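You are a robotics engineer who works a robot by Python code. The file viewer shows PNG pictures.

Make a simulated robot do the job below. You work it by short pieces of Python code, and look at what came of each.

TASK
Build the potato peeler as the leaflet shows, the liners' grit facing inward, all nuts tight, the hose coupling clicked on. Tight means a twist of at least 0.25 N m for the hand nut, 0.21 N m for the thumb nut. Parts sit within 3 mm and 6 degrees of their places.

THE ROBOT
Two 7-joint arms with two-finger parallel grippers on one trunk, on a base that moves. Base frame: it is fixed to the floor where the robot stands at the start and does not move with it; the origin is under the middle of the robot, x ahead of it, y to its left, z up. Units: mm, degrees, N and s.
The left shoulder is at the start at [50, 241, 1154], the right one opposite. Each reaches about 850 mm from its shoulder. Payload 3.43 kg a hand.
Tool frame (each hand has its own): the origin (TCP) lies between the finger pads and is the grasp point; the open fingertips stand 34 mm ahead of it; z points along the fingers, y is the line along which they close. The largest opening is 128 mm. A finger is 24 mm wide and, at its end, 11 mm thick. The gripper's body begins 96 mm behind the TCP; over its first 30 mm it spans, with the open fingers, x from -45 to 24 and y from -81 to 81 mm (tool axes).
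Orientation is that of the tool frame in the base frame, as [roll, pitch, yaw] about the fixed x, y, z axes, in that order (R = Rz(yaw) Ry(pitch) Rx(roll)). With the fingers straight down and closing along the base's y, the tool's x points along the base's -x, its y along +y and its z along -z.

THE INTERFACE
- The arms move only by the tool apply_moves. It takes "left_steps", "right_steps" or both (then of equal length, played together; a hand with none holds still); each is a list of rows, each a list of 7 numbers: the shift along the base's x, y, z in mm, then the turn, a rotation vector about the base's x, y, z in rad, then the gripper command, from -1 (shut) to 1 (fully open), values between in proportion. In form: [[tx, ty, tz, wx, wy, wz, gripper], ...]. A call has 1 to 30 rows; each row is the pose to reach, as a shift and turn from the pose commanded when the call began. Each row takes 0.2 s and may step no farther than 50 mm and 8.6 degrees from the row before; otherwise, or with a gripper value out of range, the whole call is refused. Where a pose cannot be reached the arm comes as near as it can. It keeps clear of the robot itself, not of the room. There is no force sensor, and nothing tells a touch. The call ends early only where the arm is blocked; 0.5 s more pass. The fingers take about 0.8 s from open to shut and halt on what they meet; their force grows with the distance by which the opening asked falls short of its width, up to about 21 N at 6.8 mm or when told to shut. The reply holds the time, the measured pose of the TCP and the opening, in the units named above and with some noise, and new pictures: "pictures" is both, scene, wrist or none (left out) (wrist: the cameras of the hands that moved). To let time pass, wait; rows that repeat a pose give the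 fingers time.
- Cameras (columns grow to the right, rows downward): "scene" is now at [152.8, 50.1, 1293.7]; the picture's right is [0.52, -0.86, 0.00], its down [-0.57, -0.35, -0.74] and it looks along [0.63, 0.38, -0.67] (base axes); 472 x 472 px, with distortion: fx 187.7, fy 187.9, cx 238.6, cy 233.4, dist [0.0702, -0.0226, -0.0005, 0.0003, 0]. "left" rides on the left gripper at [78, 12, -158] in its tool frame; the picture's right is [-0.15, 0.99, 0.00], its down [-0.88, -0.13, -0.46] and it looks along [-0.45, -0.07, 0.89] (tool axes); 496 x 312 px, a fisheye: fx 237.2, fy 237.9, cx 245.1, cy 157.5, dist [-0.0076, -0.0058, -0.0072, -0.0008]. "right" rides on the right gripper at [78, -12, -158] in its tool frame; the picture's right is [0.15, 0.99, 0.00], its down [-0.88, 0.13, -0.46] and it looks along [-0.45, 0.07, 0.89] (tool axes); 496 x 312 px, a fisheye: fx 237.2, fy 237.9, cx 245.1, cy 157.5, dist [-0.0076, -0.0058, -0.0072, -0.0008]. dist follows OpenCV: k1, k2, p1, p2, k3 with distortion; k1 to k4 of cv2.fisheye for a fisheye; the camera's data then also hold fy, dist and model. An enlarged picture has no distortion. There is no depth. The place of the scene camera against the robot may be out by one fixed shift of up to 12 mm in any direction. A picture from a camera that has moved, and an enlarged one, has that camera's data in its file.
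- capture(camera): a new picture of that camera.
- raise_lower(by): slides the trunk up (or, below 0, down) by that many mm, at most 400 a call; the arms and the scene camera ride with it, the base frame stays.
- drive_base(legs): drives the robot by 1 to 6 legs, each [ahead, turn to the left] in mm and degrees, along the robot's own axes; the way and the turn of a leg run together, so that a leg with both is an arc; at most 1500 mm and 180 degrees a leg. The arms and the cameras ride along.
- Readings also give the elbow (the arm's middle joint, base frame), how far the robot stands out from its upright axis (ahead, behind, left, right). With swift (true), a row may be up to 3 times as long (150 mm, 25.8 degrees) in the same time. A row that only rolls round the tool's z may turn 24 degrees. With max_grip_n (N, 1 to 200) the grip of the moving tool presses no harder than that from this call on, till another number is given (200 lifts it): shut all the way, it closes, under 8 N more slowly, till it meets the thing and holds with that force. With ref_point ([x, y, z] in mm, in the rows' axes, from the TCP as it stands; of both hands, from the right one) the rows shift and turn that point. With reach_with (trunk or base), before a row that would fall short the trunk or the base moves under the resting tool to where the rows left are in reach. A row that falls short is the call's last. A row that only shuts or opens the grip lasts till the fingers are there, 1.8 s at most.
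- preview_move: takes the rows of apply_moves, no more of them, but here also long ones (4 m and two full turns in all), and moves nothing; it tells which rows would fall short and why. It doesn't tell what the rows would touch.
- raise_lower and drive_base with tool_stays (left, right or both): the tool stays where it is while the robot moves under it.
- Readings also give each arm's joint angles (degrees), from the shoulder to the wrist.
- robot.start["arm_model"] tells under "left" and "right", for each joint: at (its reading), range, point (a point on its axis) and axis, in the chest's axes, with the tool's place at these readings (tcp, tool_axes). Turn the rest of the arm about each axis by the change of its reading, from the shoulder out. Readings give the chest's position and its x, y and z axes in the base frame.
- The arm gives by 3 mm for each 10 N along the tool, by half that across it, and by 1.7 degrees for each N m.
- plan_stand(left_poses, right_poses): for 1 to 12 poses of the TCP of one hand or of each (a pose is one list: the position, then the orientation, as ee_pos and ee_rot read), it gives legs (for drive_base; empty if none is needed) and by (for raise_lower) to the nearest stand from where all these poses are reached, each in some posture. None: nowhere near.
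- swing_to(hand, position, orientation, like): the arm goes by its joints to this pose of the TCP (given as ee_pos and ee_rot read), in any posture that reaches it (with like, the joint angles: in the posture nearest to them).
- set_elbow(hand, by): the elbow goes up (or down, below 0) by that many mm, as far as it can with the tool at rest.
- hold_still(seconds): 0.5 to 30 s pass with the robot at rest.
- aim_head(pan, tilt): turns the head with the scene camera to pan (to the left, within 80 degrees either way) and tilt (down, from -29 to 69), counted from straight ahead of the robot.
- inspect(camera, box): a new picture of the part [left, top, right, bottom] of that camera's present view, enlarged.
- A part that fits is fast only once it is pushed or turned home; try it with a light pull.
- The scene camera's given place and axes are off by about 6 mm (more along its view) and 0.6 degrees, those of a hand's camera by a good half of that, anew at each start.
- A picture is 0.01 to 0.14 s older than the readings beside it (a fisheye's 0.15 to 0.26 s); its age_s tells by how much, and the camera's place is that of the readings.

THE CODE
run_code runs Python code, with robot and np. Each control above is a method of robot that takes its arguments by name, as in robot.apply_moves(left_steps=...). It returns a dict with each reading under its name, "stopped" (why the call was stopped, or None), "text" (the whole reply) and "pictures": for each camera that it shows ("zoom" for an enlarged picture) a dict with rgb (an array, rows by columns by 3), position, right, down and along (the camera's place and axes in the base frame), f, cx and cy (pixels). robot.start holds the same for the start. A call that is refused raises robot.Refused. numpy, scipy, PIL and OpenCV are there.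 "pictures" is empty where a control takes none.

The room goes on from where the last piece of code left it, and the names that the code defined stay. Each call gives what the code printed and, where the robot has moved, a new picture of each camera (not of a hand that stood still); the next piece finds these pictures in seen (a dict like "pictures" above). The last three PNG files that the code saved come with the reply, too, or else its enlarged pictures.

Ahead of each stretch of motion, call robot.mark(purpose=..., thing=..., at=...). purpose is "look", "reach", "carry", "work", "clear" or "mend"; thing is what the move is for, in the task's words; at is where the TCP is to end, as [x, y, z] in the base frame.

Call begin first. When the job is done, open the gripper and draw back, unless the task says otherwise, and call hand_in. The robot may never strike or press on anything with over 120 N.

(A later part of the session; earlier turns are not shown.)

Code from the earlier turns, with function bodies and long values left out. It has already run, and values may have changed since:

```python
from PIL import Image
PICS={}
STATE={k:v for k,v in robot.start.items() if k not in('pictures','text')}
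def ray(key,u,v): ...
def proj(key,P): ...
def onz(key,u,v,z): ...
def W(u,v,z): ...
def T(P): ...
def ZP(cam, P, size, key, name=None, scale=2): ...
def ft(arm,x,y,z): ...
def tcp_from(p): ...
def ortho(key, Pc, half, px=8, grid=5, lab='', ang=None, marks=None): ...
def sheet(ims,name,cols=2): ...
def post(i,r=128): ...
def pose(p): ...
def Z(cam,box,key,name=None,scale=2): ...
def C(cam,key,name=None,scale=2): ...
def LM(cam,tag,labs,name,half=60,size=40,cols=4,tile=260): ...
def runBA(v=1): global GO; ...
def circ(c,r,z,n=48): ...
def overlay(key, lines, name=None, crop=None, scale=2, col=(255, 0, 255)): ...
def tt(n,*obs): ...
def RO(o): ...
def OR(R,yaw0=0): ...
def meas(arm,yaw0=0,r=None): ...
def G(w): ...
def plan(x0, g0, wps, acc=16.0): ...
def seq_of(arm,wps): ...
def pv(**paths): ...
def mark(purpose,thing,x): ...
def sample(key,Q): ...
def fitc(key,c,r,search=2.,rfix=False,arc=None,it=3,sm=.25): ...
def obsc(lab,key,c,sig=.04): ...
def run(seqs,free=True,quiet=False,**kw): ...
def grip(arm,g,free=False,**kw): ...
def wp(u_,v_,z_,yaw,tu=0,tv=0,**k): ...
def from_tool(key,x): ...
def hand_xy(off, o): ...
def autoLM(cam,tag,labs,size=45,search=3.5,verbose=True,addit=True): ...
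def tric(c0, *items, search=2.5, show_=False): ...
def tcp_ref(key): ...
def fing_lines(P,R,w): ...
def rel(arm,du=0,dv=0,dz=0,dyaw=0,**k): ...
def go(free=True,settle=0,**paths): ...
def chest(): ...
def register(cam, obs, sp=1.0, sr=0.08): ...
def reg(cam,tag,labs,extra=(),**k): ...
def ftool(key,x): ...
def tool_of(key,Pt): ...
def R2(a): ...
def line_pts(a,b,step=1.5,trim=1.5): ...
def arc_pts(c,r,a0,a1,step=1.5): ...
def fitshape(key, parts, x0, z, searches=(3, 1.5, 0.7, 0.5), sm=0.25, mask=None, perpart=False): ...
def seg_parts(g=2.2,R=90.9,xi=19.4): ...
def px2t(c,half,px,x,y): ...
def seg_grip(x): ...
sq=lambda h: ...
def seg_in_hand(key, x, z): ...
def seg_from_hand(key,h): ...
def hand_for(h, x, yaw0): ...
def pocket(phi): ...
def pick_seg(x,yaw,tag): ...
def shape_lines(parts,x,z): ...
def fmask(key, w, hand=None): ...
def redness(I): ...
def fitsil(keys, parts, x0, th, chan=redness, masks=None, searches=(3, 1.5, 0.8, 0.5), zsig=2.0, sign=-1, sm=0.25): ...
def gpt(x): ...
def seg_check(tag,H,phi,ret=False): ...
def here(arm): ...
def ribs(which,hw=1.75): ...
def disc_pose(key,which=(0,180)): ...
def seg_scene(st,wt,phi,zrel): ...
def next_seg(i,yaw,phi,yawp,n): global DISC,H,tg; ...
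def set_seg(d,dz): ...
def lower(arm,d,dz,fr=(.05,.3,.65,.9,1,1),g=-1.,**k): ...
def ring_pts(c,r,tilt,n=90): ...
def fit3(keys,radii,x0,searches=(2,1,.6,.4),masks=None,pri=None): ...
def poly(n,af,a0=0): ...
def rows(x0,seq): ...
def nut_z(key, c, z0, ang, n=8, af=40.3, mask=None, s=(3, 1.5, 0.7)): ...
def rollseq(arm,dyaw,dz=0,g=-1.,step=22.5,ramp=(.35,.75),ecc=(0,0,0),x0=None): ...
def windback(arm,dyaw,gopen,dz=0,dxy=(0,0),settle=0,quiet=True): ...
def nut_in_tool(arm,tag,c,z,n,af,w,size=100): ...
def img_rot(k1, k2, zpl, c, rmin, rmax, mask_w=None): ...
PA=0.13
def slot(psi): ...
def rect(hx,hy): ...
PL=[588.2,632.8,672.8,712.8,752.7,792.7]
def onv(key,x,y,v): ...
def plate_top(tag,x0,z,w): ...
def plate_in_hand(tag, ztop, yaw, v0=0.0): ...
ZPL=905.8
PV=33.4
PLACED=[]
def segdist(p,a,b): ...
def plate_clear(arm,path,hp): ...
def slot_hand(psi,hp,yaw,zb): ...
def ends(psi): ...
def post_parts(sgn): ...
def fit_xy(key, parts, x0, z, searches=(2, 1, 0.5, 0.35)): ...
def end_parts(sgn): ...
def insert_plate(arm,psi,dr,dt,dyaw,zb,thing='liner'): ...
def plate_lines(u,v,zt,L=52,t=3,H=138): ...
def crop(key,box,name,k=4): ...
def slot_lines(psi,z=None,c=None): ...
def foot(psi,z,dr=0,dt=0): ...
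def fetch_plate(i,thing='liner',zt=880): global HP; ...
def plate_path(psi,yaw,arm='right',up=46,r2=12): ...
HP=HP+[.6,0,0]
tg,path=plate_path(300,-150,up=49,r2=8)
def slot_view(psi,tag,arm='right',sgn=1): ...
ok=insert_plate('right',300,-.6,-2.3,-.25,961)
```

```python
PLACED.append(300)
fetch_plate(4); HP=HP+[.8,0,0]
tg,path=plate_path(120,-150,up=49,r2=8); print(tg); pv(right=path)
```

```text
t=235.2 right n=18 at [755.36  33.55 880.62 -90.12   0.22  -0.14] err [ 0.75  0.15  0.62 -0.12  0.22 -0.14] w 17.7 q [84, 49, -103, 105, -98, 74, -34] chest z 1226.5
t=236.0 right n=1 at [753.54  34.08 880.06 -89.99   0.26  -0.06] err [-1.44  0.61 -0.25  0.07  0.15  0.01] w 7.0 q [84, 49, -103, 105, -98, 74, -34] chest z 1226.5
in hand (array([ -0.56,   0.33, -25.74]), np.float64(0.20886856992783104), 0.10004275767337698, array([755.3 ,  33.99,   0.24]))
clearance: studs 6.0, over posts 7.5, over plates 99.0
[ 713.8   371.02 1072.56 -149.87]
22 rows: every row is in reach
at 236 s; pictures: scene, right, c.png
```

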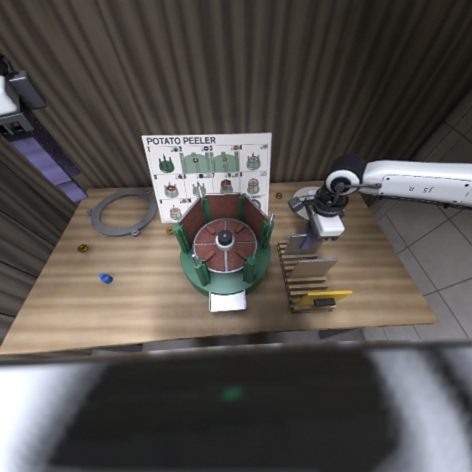

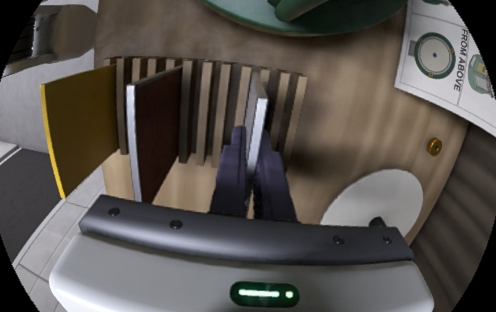

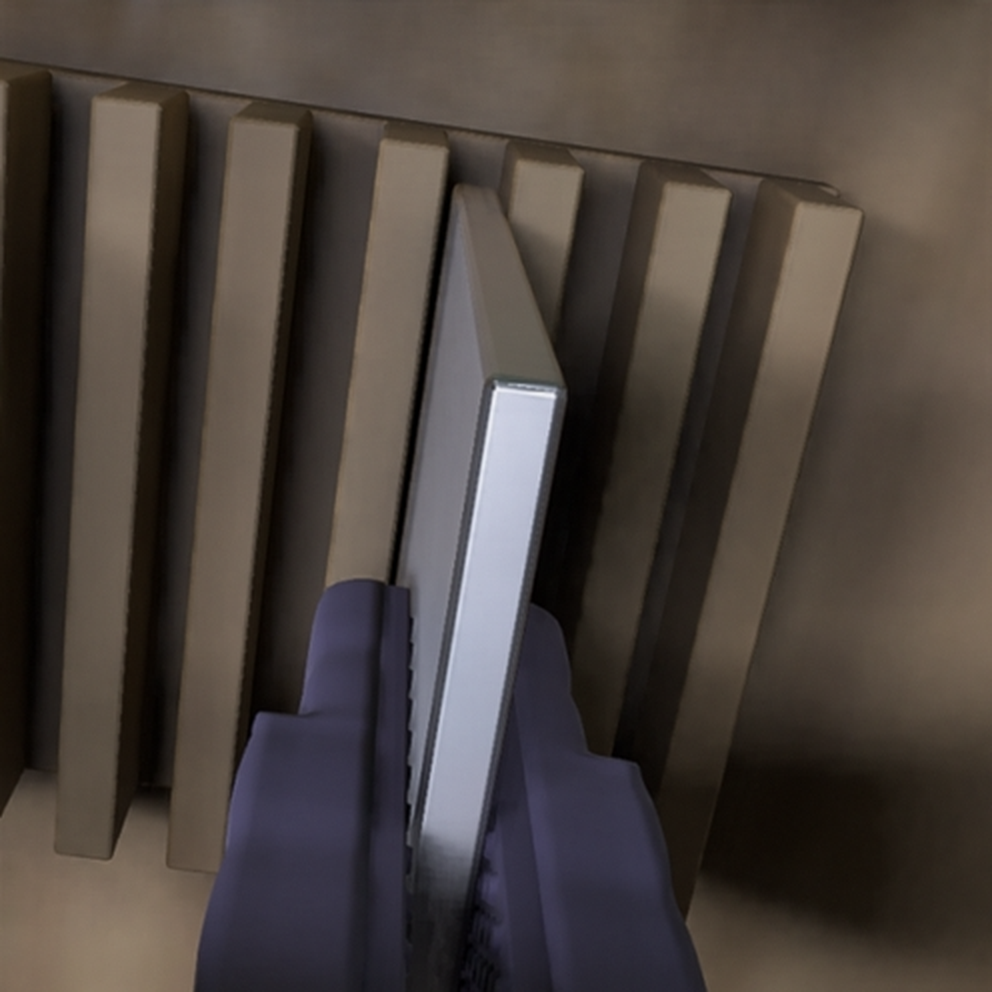

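```python
mark('carry','liner',tg[:3])
r=go(settle=2,right=path)
assert STATE['right_width']>5
slot_view(120,'56',sgn=-1)
```

```text
t=240.9 right n=24 at [ 714.06  370.47 1071.92 -149.94   -0.04    0.09] err [ 0.26 -0.55 -0.64 -0.07 -0.04  0.09] w 7.0 q [109, -6, -96, 80, -70, 86, 53] chest z 1225.9
px per mm r [-41.8   -6.45] t [-6.85 44.51] crop origin 322 376
at 241 s; pictures: scene, right, b.png, a.png
```

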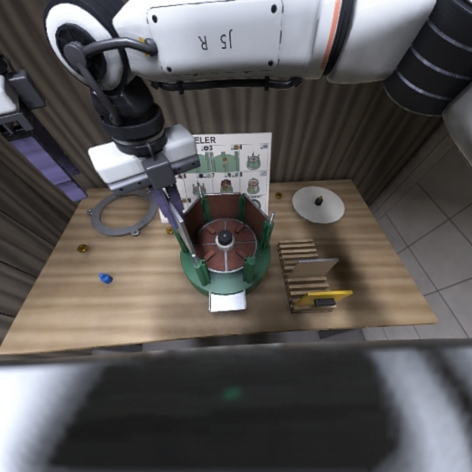

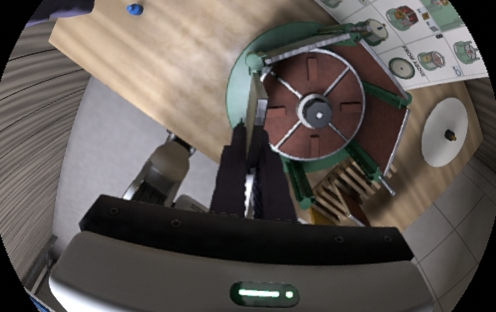

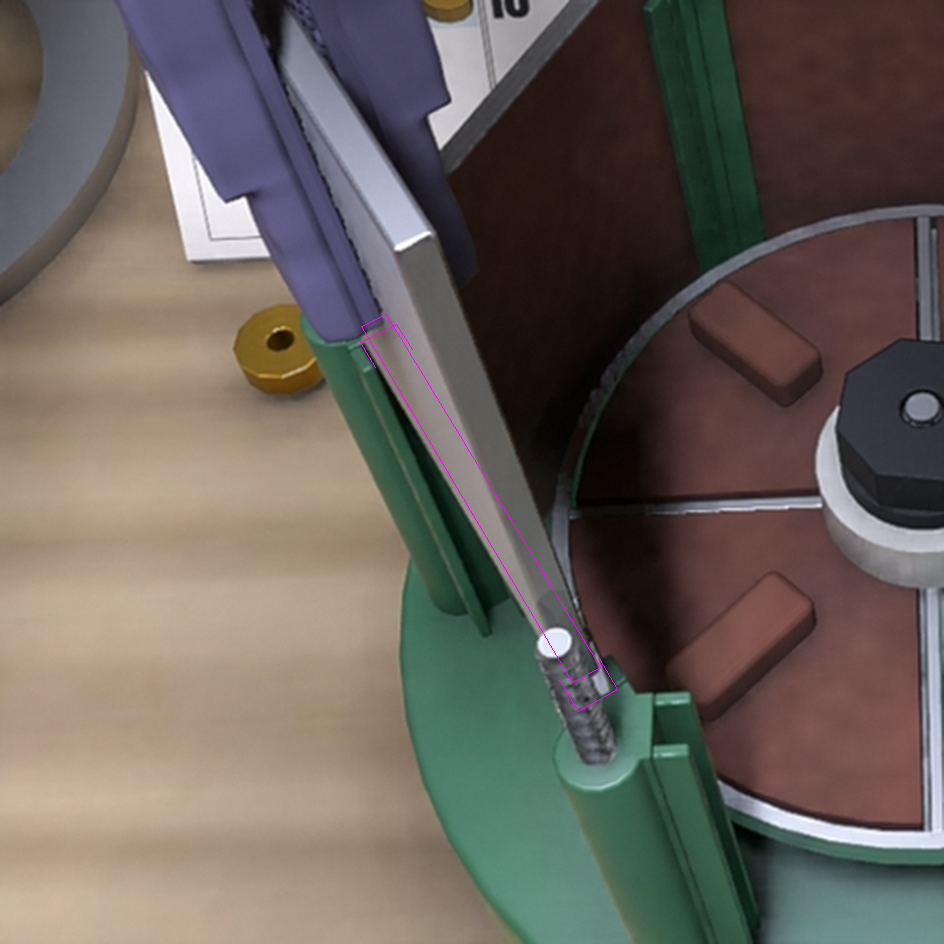

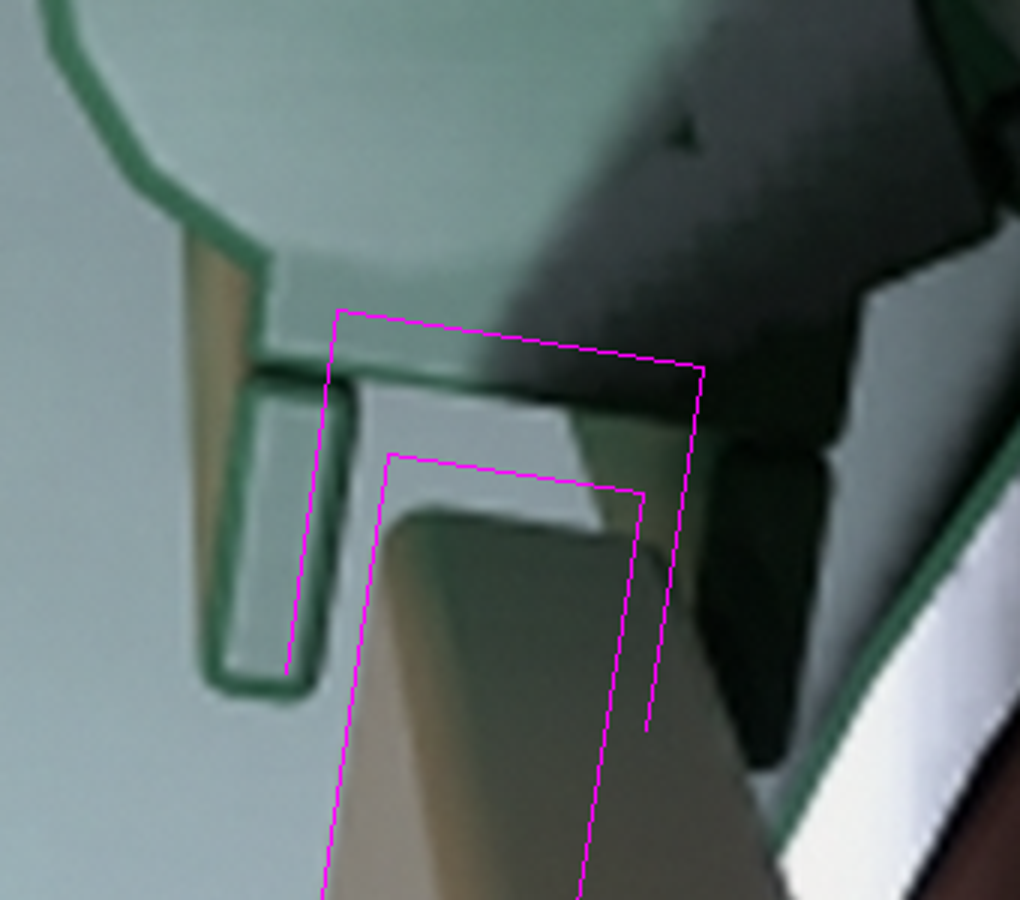

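```python
ok=insert_plate('right',120,-.2,-.1,0,960); print(ok)
ZP('scene',W(*slot(120),920),110,'s57'); overlay('s57',foot(120,968.2)+slot_lines(120),'a.png')
```

```text
t=242.0 right n=4 at [ 714.33  369.92 1057.53 -149.87   -0.12    0.05] err [ 0.21 -0.7  -0.21  0.03 -0.1   0.  ] w 7.0 q [108, -6, -98, 81, -70, 84, 53] chest z 1223.1
t=243.6 right n=7 at [ 715.    369.81  942.19 -149.88   -0.04    0.07] err [ 0.88 -0.81 -0.25  0.03 -0.02  0.02] w 7.0 q [98, -8, -107, 81, -79, 73, 55] chest z 1223.1
True
at 244 s; pictures: scene, right, a.png
```

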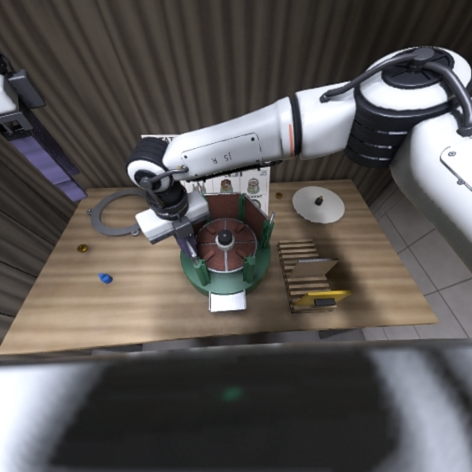

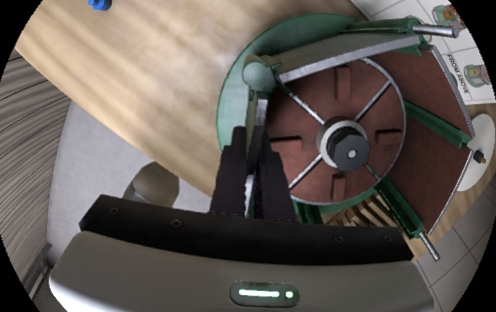

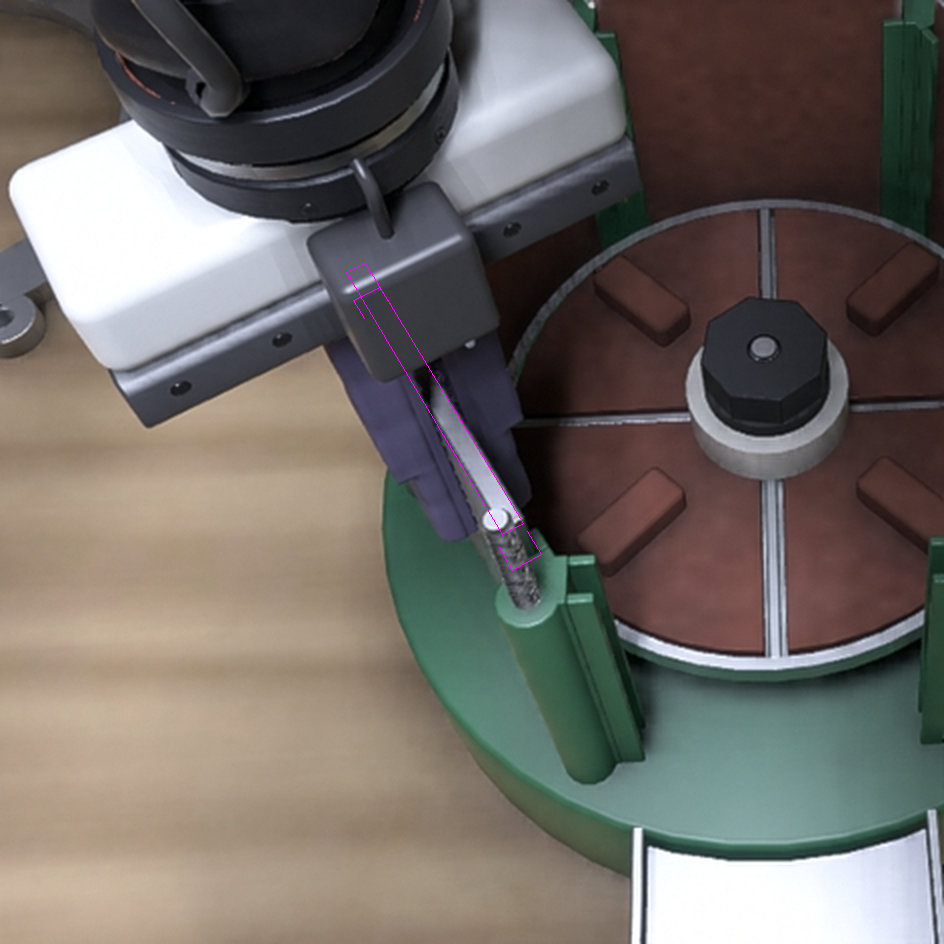

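```python
PLACED.append(120)
fetch_plate(2); HP=HP+[.8,0,0]
tg,path=plate_path(240,-30,up=49,r2=8); print(tg); pv(right=path)
```

```text
t=248.6 right n=19 at [674.09  34.04 881.69 -89.96   0.     0.02] err [-0.11  0.64  1.69  0.04  0.    0.02] w 17.8 q [89, 56, -112, 123, -103, 72, -22] chest z 1227.4
t=249.3 right n=1 at [673.79  34.05 881.68 -89.95   0.     0.11] err [-0.35  0.33  0.84  0.03  0.    0.1 ] w 6.7 q [89, 56, -111, 123, -103, 72, -23] chest z 1227.4
in hand (array([ -1.21,  -0.17, -24.12]), np.float64(0.13378518004111217), 0.05674465749234639, array([673.81,  32.94,   0.14]))
clearance: studs 5.6, over posts 7.5, over plates 99.0
[ 714.93  187.93 1074.18  -29.87]
22 rows: every row is in reach
at 249 s; pictures: scene, right, c.png
```

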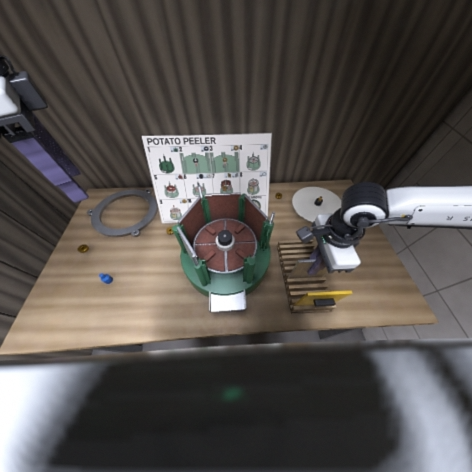

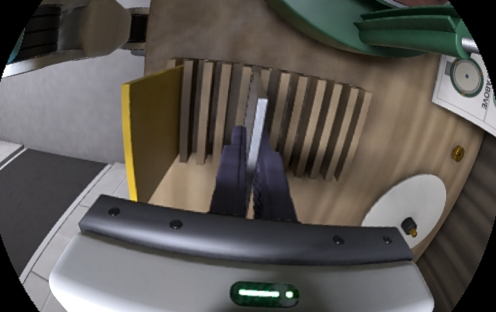

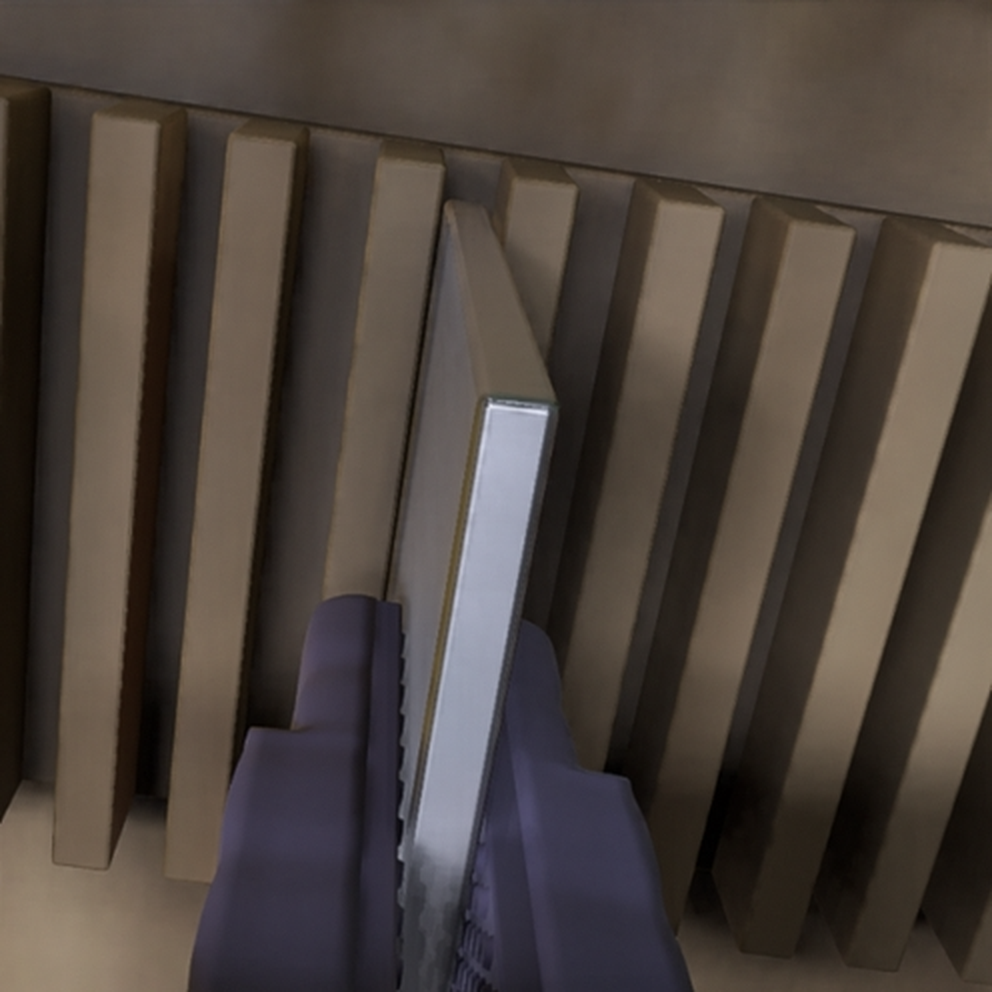

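```python
mark('carry','liner',tg[:3])
r=go(settle=2,right=path)
assert STATE['right_width']>5
slot_view(240,'58',sgn=-1)
```

```text
t=254.2 right n=24 at [ 715.15  188.78 1074.34  -29.81   -0.03    0.07] err [ 0.22  0.85  0.15  0.06 -0.03  0.07] w 6.7 q [104, 28, -91, 108, -76, 92, -71] chest z 1226.3
px per mm r [-41.41  -6.43] t [-6.75 44.06] crop origin 324 367
at 254 s; pictures: scene, right, b.png, a.png
```

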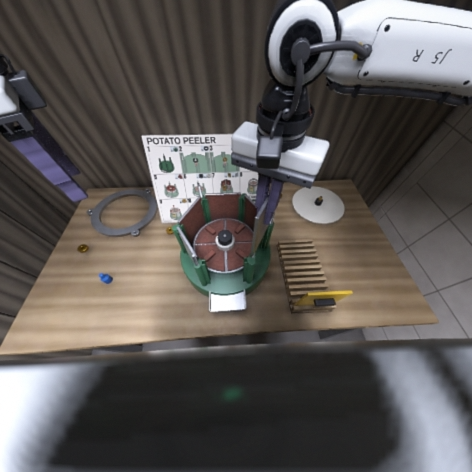

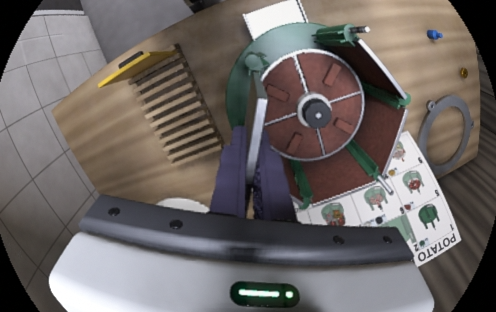

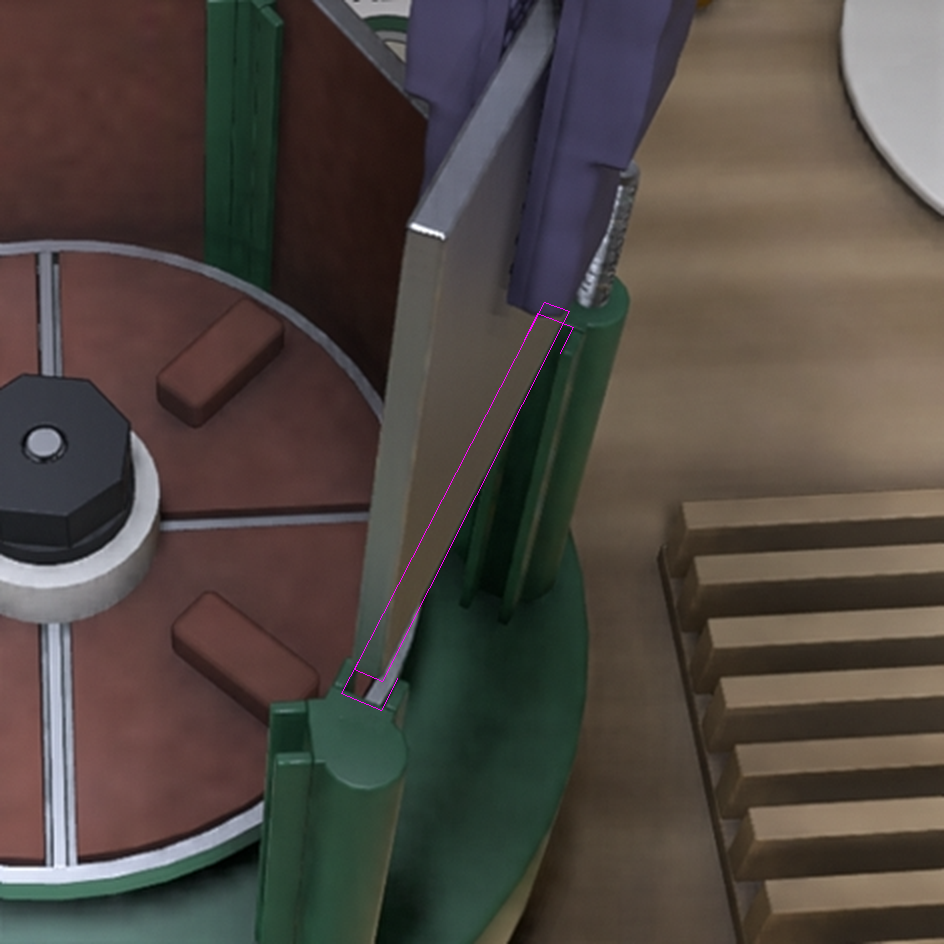

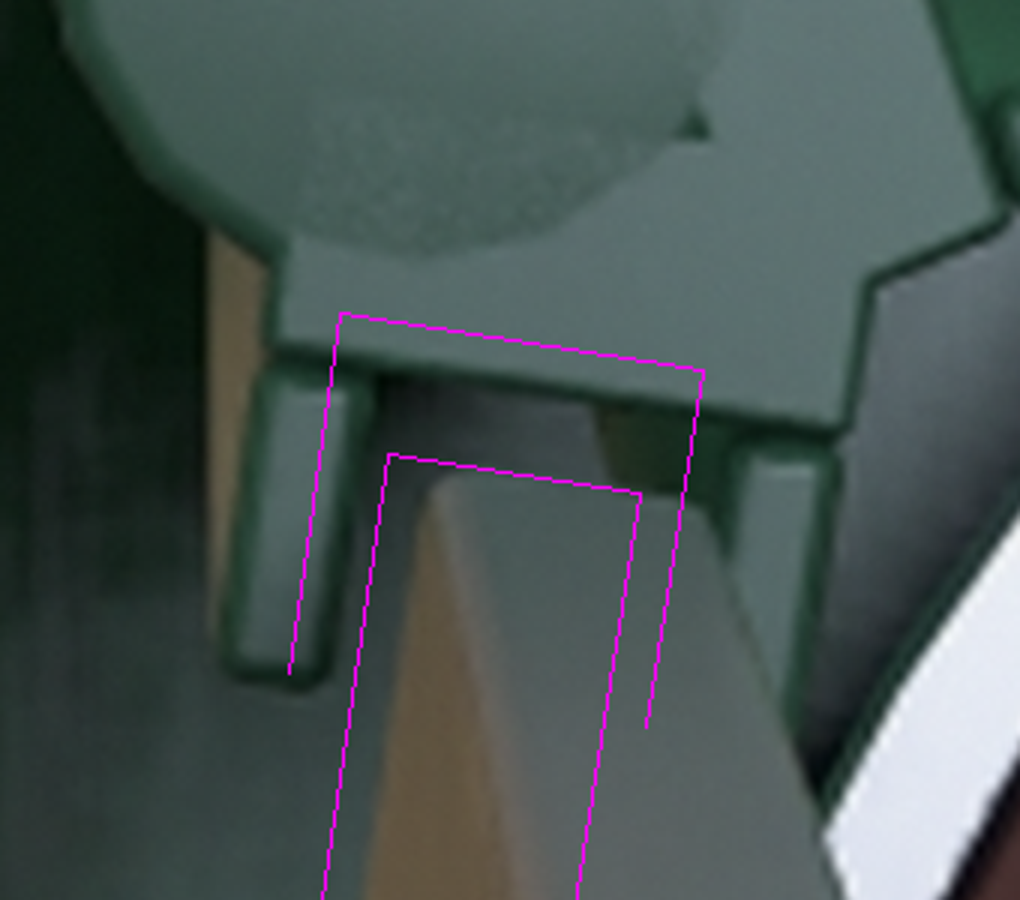

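```python
ok=insert_plate('right',240,.3,.4,0,960); print(ok)
ZP('scene',W(*slot(240),920),110,'s59'); overlay('s59',foot(240,968.2)+slot_lines(240),'a.png')
c=here('right')
for zt,zc in((880,1085),):
  pv(right=[wp(c[0],c[1],1060,c[3],r=35),wp(PL[0],PV,1020,-90,r=60),wp(PL[0],PV,zt,-90,v=34,r=0),wp(PL[0],PV,1040,-90,r=45),wp(640,150,1095,-90,r=45),wp(661.7,280,1095,-90,r=8),wp(661.7,280,945,-90)])
ZP('scene',W(PL[0],PV,870),60,'s59d','b.png')
```

```text
t=255.5 right n=4 at [ 713.87  187.63 1058.17  -29.79   -0.09   -0.06] err [-1.37 -0.27 -1.59  0.05 -0.08 -0.1 ] w 6.7 q [103, 28, -92, 109, -78, 90, -71] chest z 1226.3
t=257.2 right n=7 at [714.94 186.04 943.35 -29.78  -0.08   0.08] err [-0.3  -1.85 -1.11  0.06 -0.07  0.05] w 6.7 q [92, 28, -101, 109, -92, 80, -70] chest z 1227.7
True
36 rows: every row is in reach
at 257 s; pictures: scene, right, a.png, b.png
```

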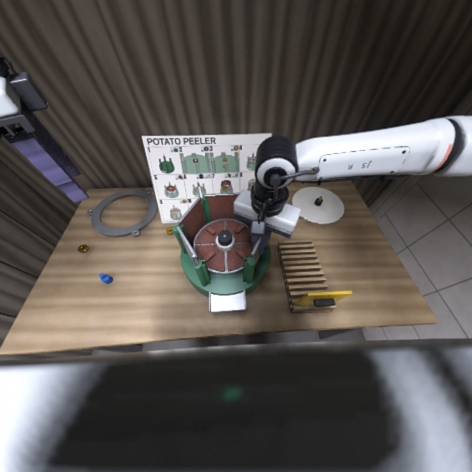

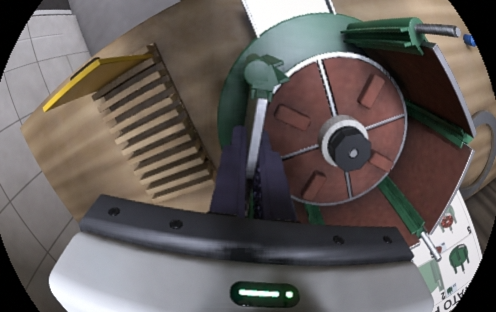

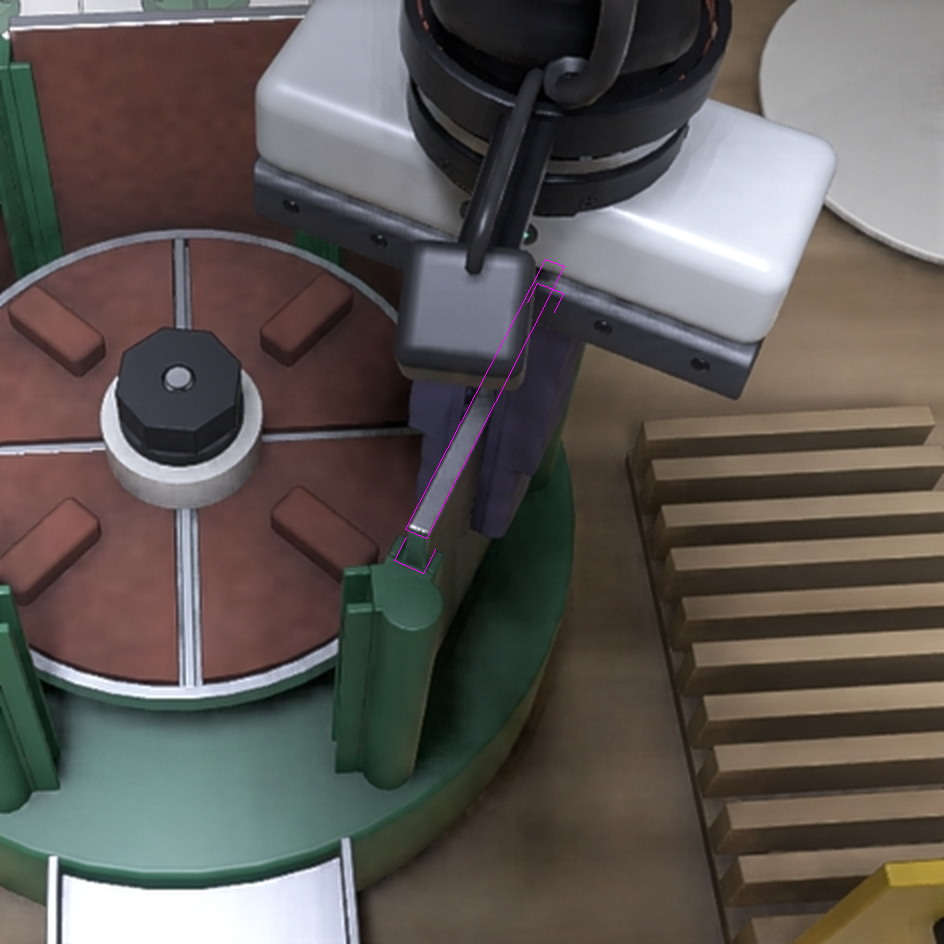

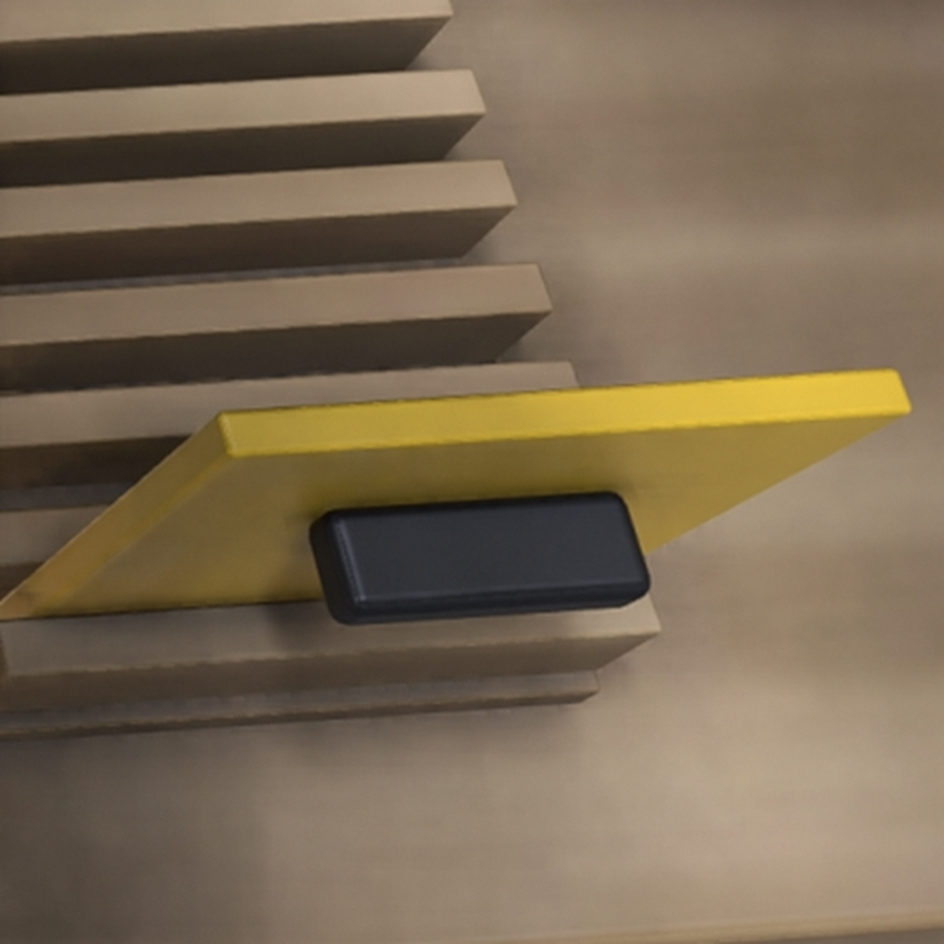

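```python
def onu(key,x,y,u0):
    c,d=ray(key,x,y); c=T(c); d=T(d); return c+d*(u0-c[0])/d[0]
for p in((330,511),(612,491),(233,457),(910,412)): print(onu('s59d',*p,586.1))
z=onu('s59d',330,511,586.1)[2]
for p in((362,600),(648,578)): print(T(onz('s59d',*p,z)))
for p in((220,412),(233,457),(910,412),(895,369)): print(T(onz('s59d',*p,ZPL)))
```

```text
[586.1   57.02 866.45]
[586.1   11.11 867.93]
[586.1   83.93 901.4 ]
[586.1  -20.42 903.2 ]
[572.16  55.91 866.45]
[572.73   9.25 866.45]
[591.67  85.8  905.8 ]
[584.91  85.64 905.8 ]
[585.39 -18.81 905.8 ]
[591.94 -19.12 905.8 ]
at 257 s; pictures: none, as the robot has not moved
```

```python
PLACED.append(240); PL[0]=588.6
c=here('right'); mark('clear','liner',[c[0],c[1],1045]); grip('right',G(22),quiet=True)
mark('reach','door',[PL[0],PV,909])
go(right=[wp(c[0],c[1],1045,c[3],r=30),wp(PL[0],PV,1010,-90,r=45),wp(PL[0],PV,909,-90,v=28)])
ZP('scene',W(PL[0],PV,890),70,'s60','a.png')
grip('right',-1)
ZP('right',W(PL[0],PV+35,890),130,'r_pl0','c.png'); h=plate_in_hand('r_pl0',ZPL,-90); print('in hand',h); HP=h[0]*[1,0,1]+[1.2,0,0]
```

```text
t=261.8 right n=17 at [588.93  32.67 907.98 -90.16   0.01   0.16] err [ 0.33 -0.73 -1.02 -0.16  0.01  0.16] w 21.9 q [90, 65, -112, 142, -108, 77, -13] chest z 1227.5
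t=262.8 right n=1 at [591.01  33.26 908.68 -89.98  -0.08  -0.79] err [ 2.25  0.22  0.19  0.1  -0.09 -0.86] w 6.8 q [90, 66, -112, 142, -109, 76, -12] chest z 1227.5
in hand (array([-0.65,  0.83,  2.89]), np.float64(1.6546361101871794), 0.19203094719128333, array([592.3 ,  32.62,   1.69]))
at 263 s; pictures: scene, right, a.png, c.png
```

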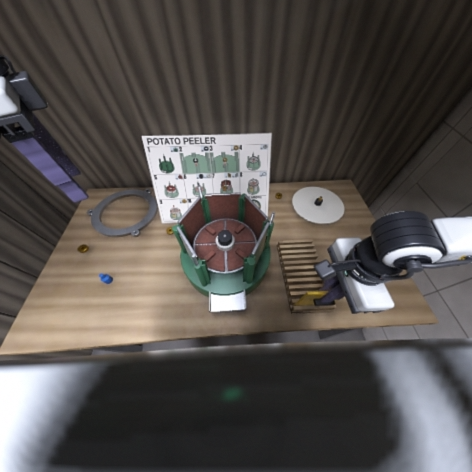

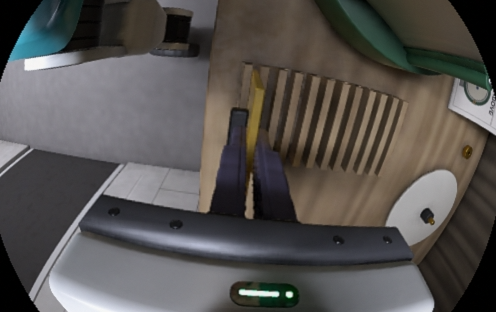

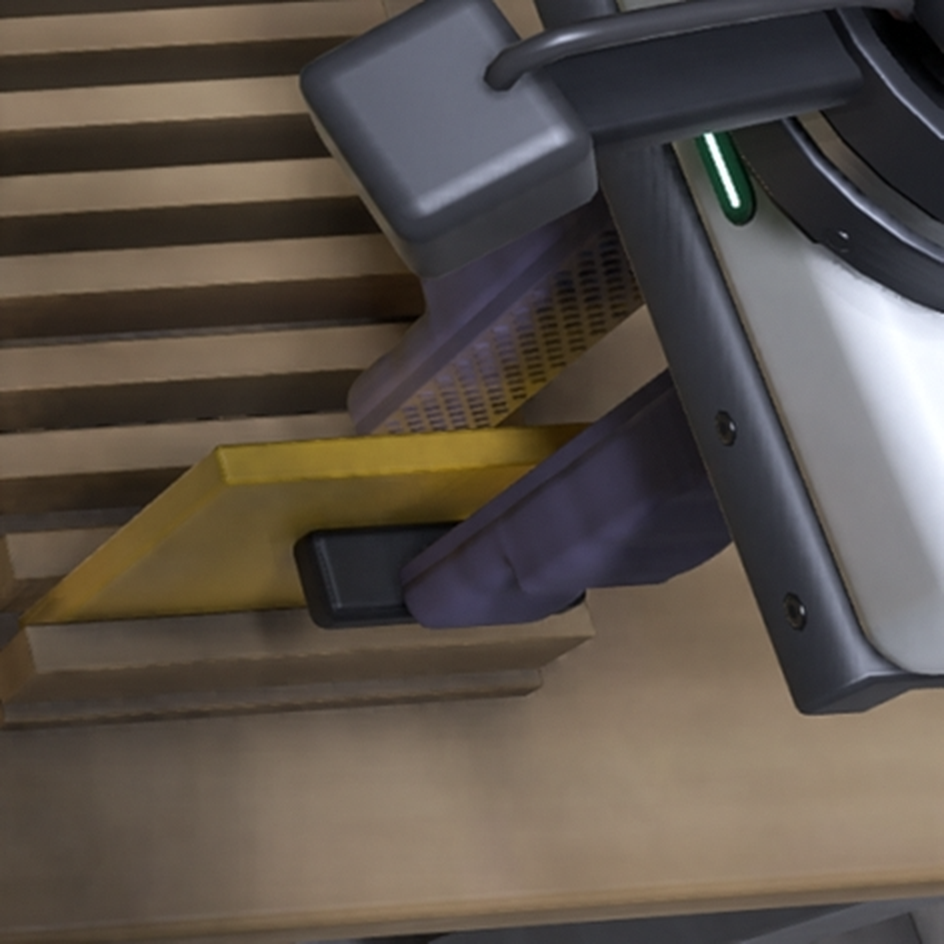

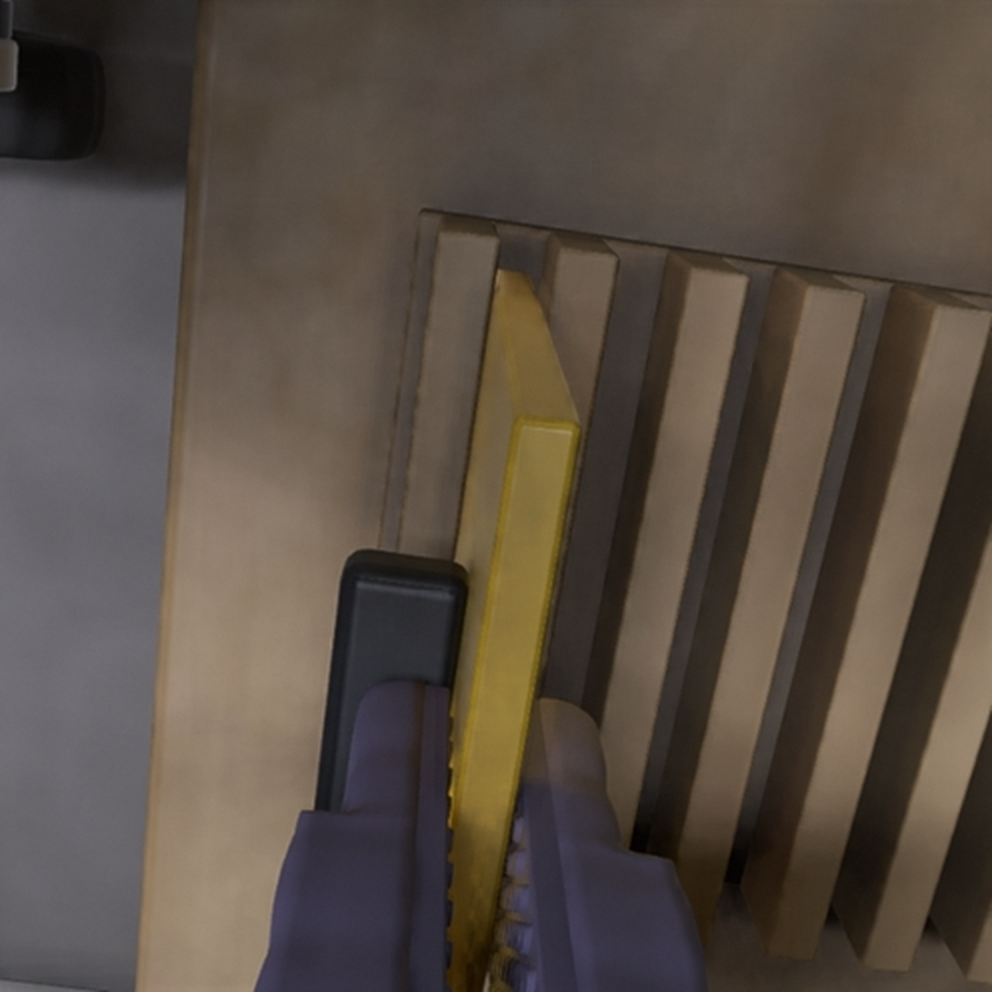

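```python
c=here('right'); mark('carry','door',[c[0]+4.5,c[1],c[2]+45])
go(free=False,right=[rel('right',4.5,0,1.5,v=4,r=1),rel('right',4.5,0,26,v=8,r=4),rel('right',4.5,0,45,v=14)],settle=1)
ZP('right',W(593,PV+35,935),130,'r_pl0b','c.png'); h=plate_in_hand('r_pl0b',ZPL+45,-90); print('in hand',h)
ZP('scene',W(593,PV,900),80,'s61'); overlay('s61',plate_lines(593.2,PV,ZPL+45),'a.png')
```

```text
t=264.4 right n=7 at [592.47  32.67 953.49 -90.11  -0.08  -0.05] err [-0.79 -0.37  0.   -0.03 -0.09 -0.12] w 6.8 q [96, 67, -106, 144, -98, 82, -14] chest z 1227.5
in hand (array([-0.6 ,  0.47,  2.69]), np.float64(0.4108436277349683), 0.09643411205968674, array([593.61,  32.03,   0.29]))
at 264 s; pictures: scene, right, c.png, a.png
```

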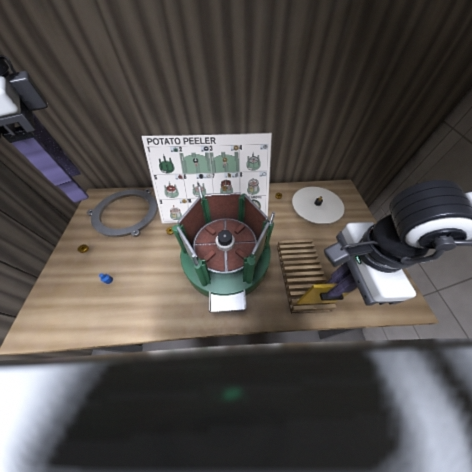

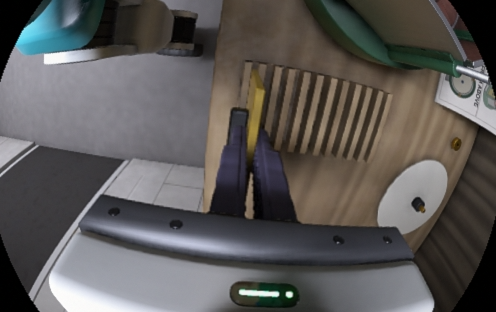

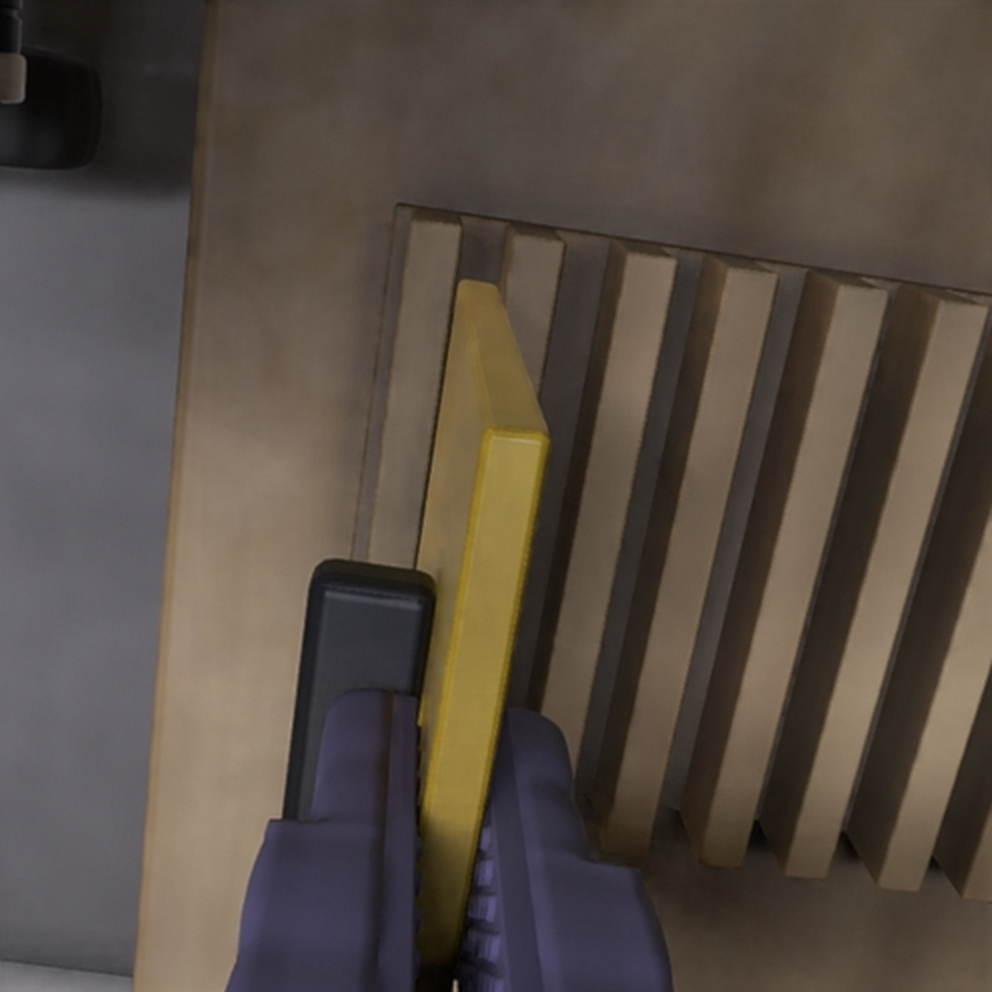

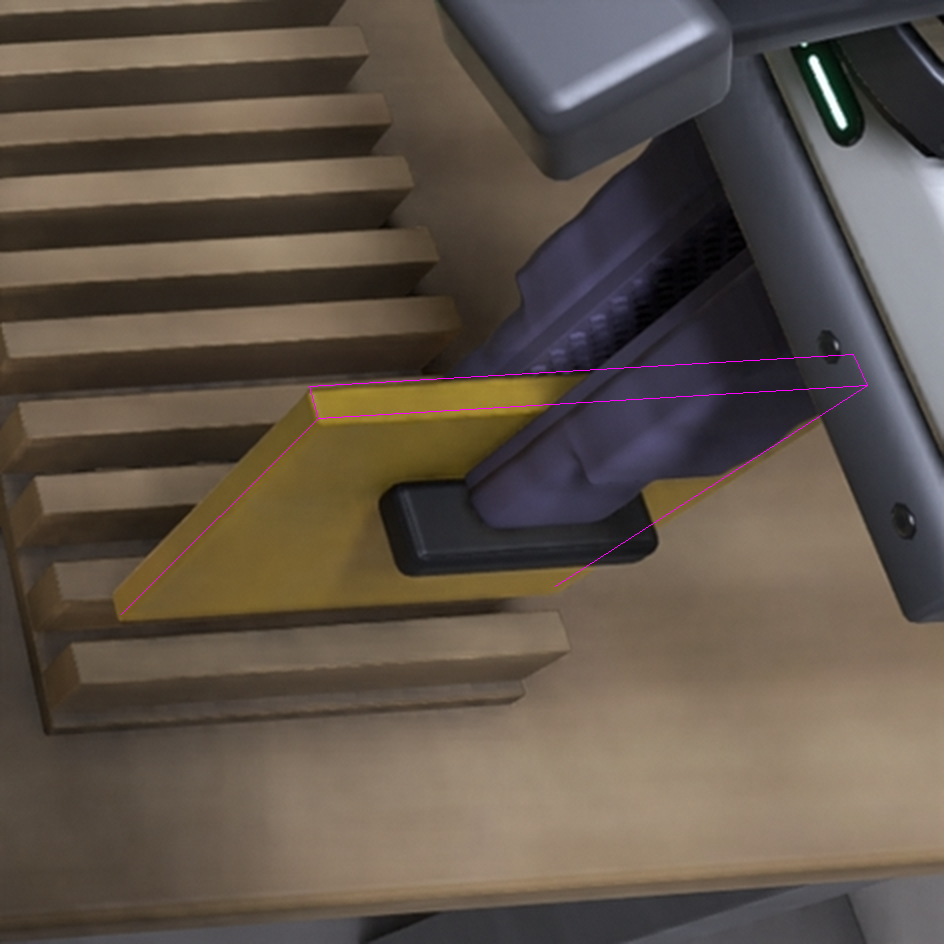

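```python
HP=h[0]*[1,0,1]+[1.2,0,0]
tg=slot_hand(180,HP,-90,960); zc=tg[2]+18
path=[wp(612,70,1050,-90,r=60),wp(640,170,zc,-90,r=50),wp(tg[0],tg[1],zc,tg[3],r=8),wp(*tg,v=16)]
plate_clear('right',path,HP); pv(right=path)
mark('carry','door',tg[:3])
r=go(settle=2,right=path)
assert STATE['right_width']>5
slot_view(180,'62',sgn=-1)
```

```text
clearance: studs 6.0, over posts 7.5, over plates 99.0
12 rows: every row is in reach
t=267.4 right n=14 at [ 659.96  278.05 1099.68  -90.06   -0.04   -0.05] err [-1.74 -0.91 -1.31 -0.19 -0.04 -0.05] w 6.8 q [112, 13, -92, 106, -68, 87, 2] chest z 1226.6
px per mm r [-38.16  -5.82] t [-6.25 40.86] crop origin 322 370
at 267 s; pictures: scene, right, b.png, a.png
```

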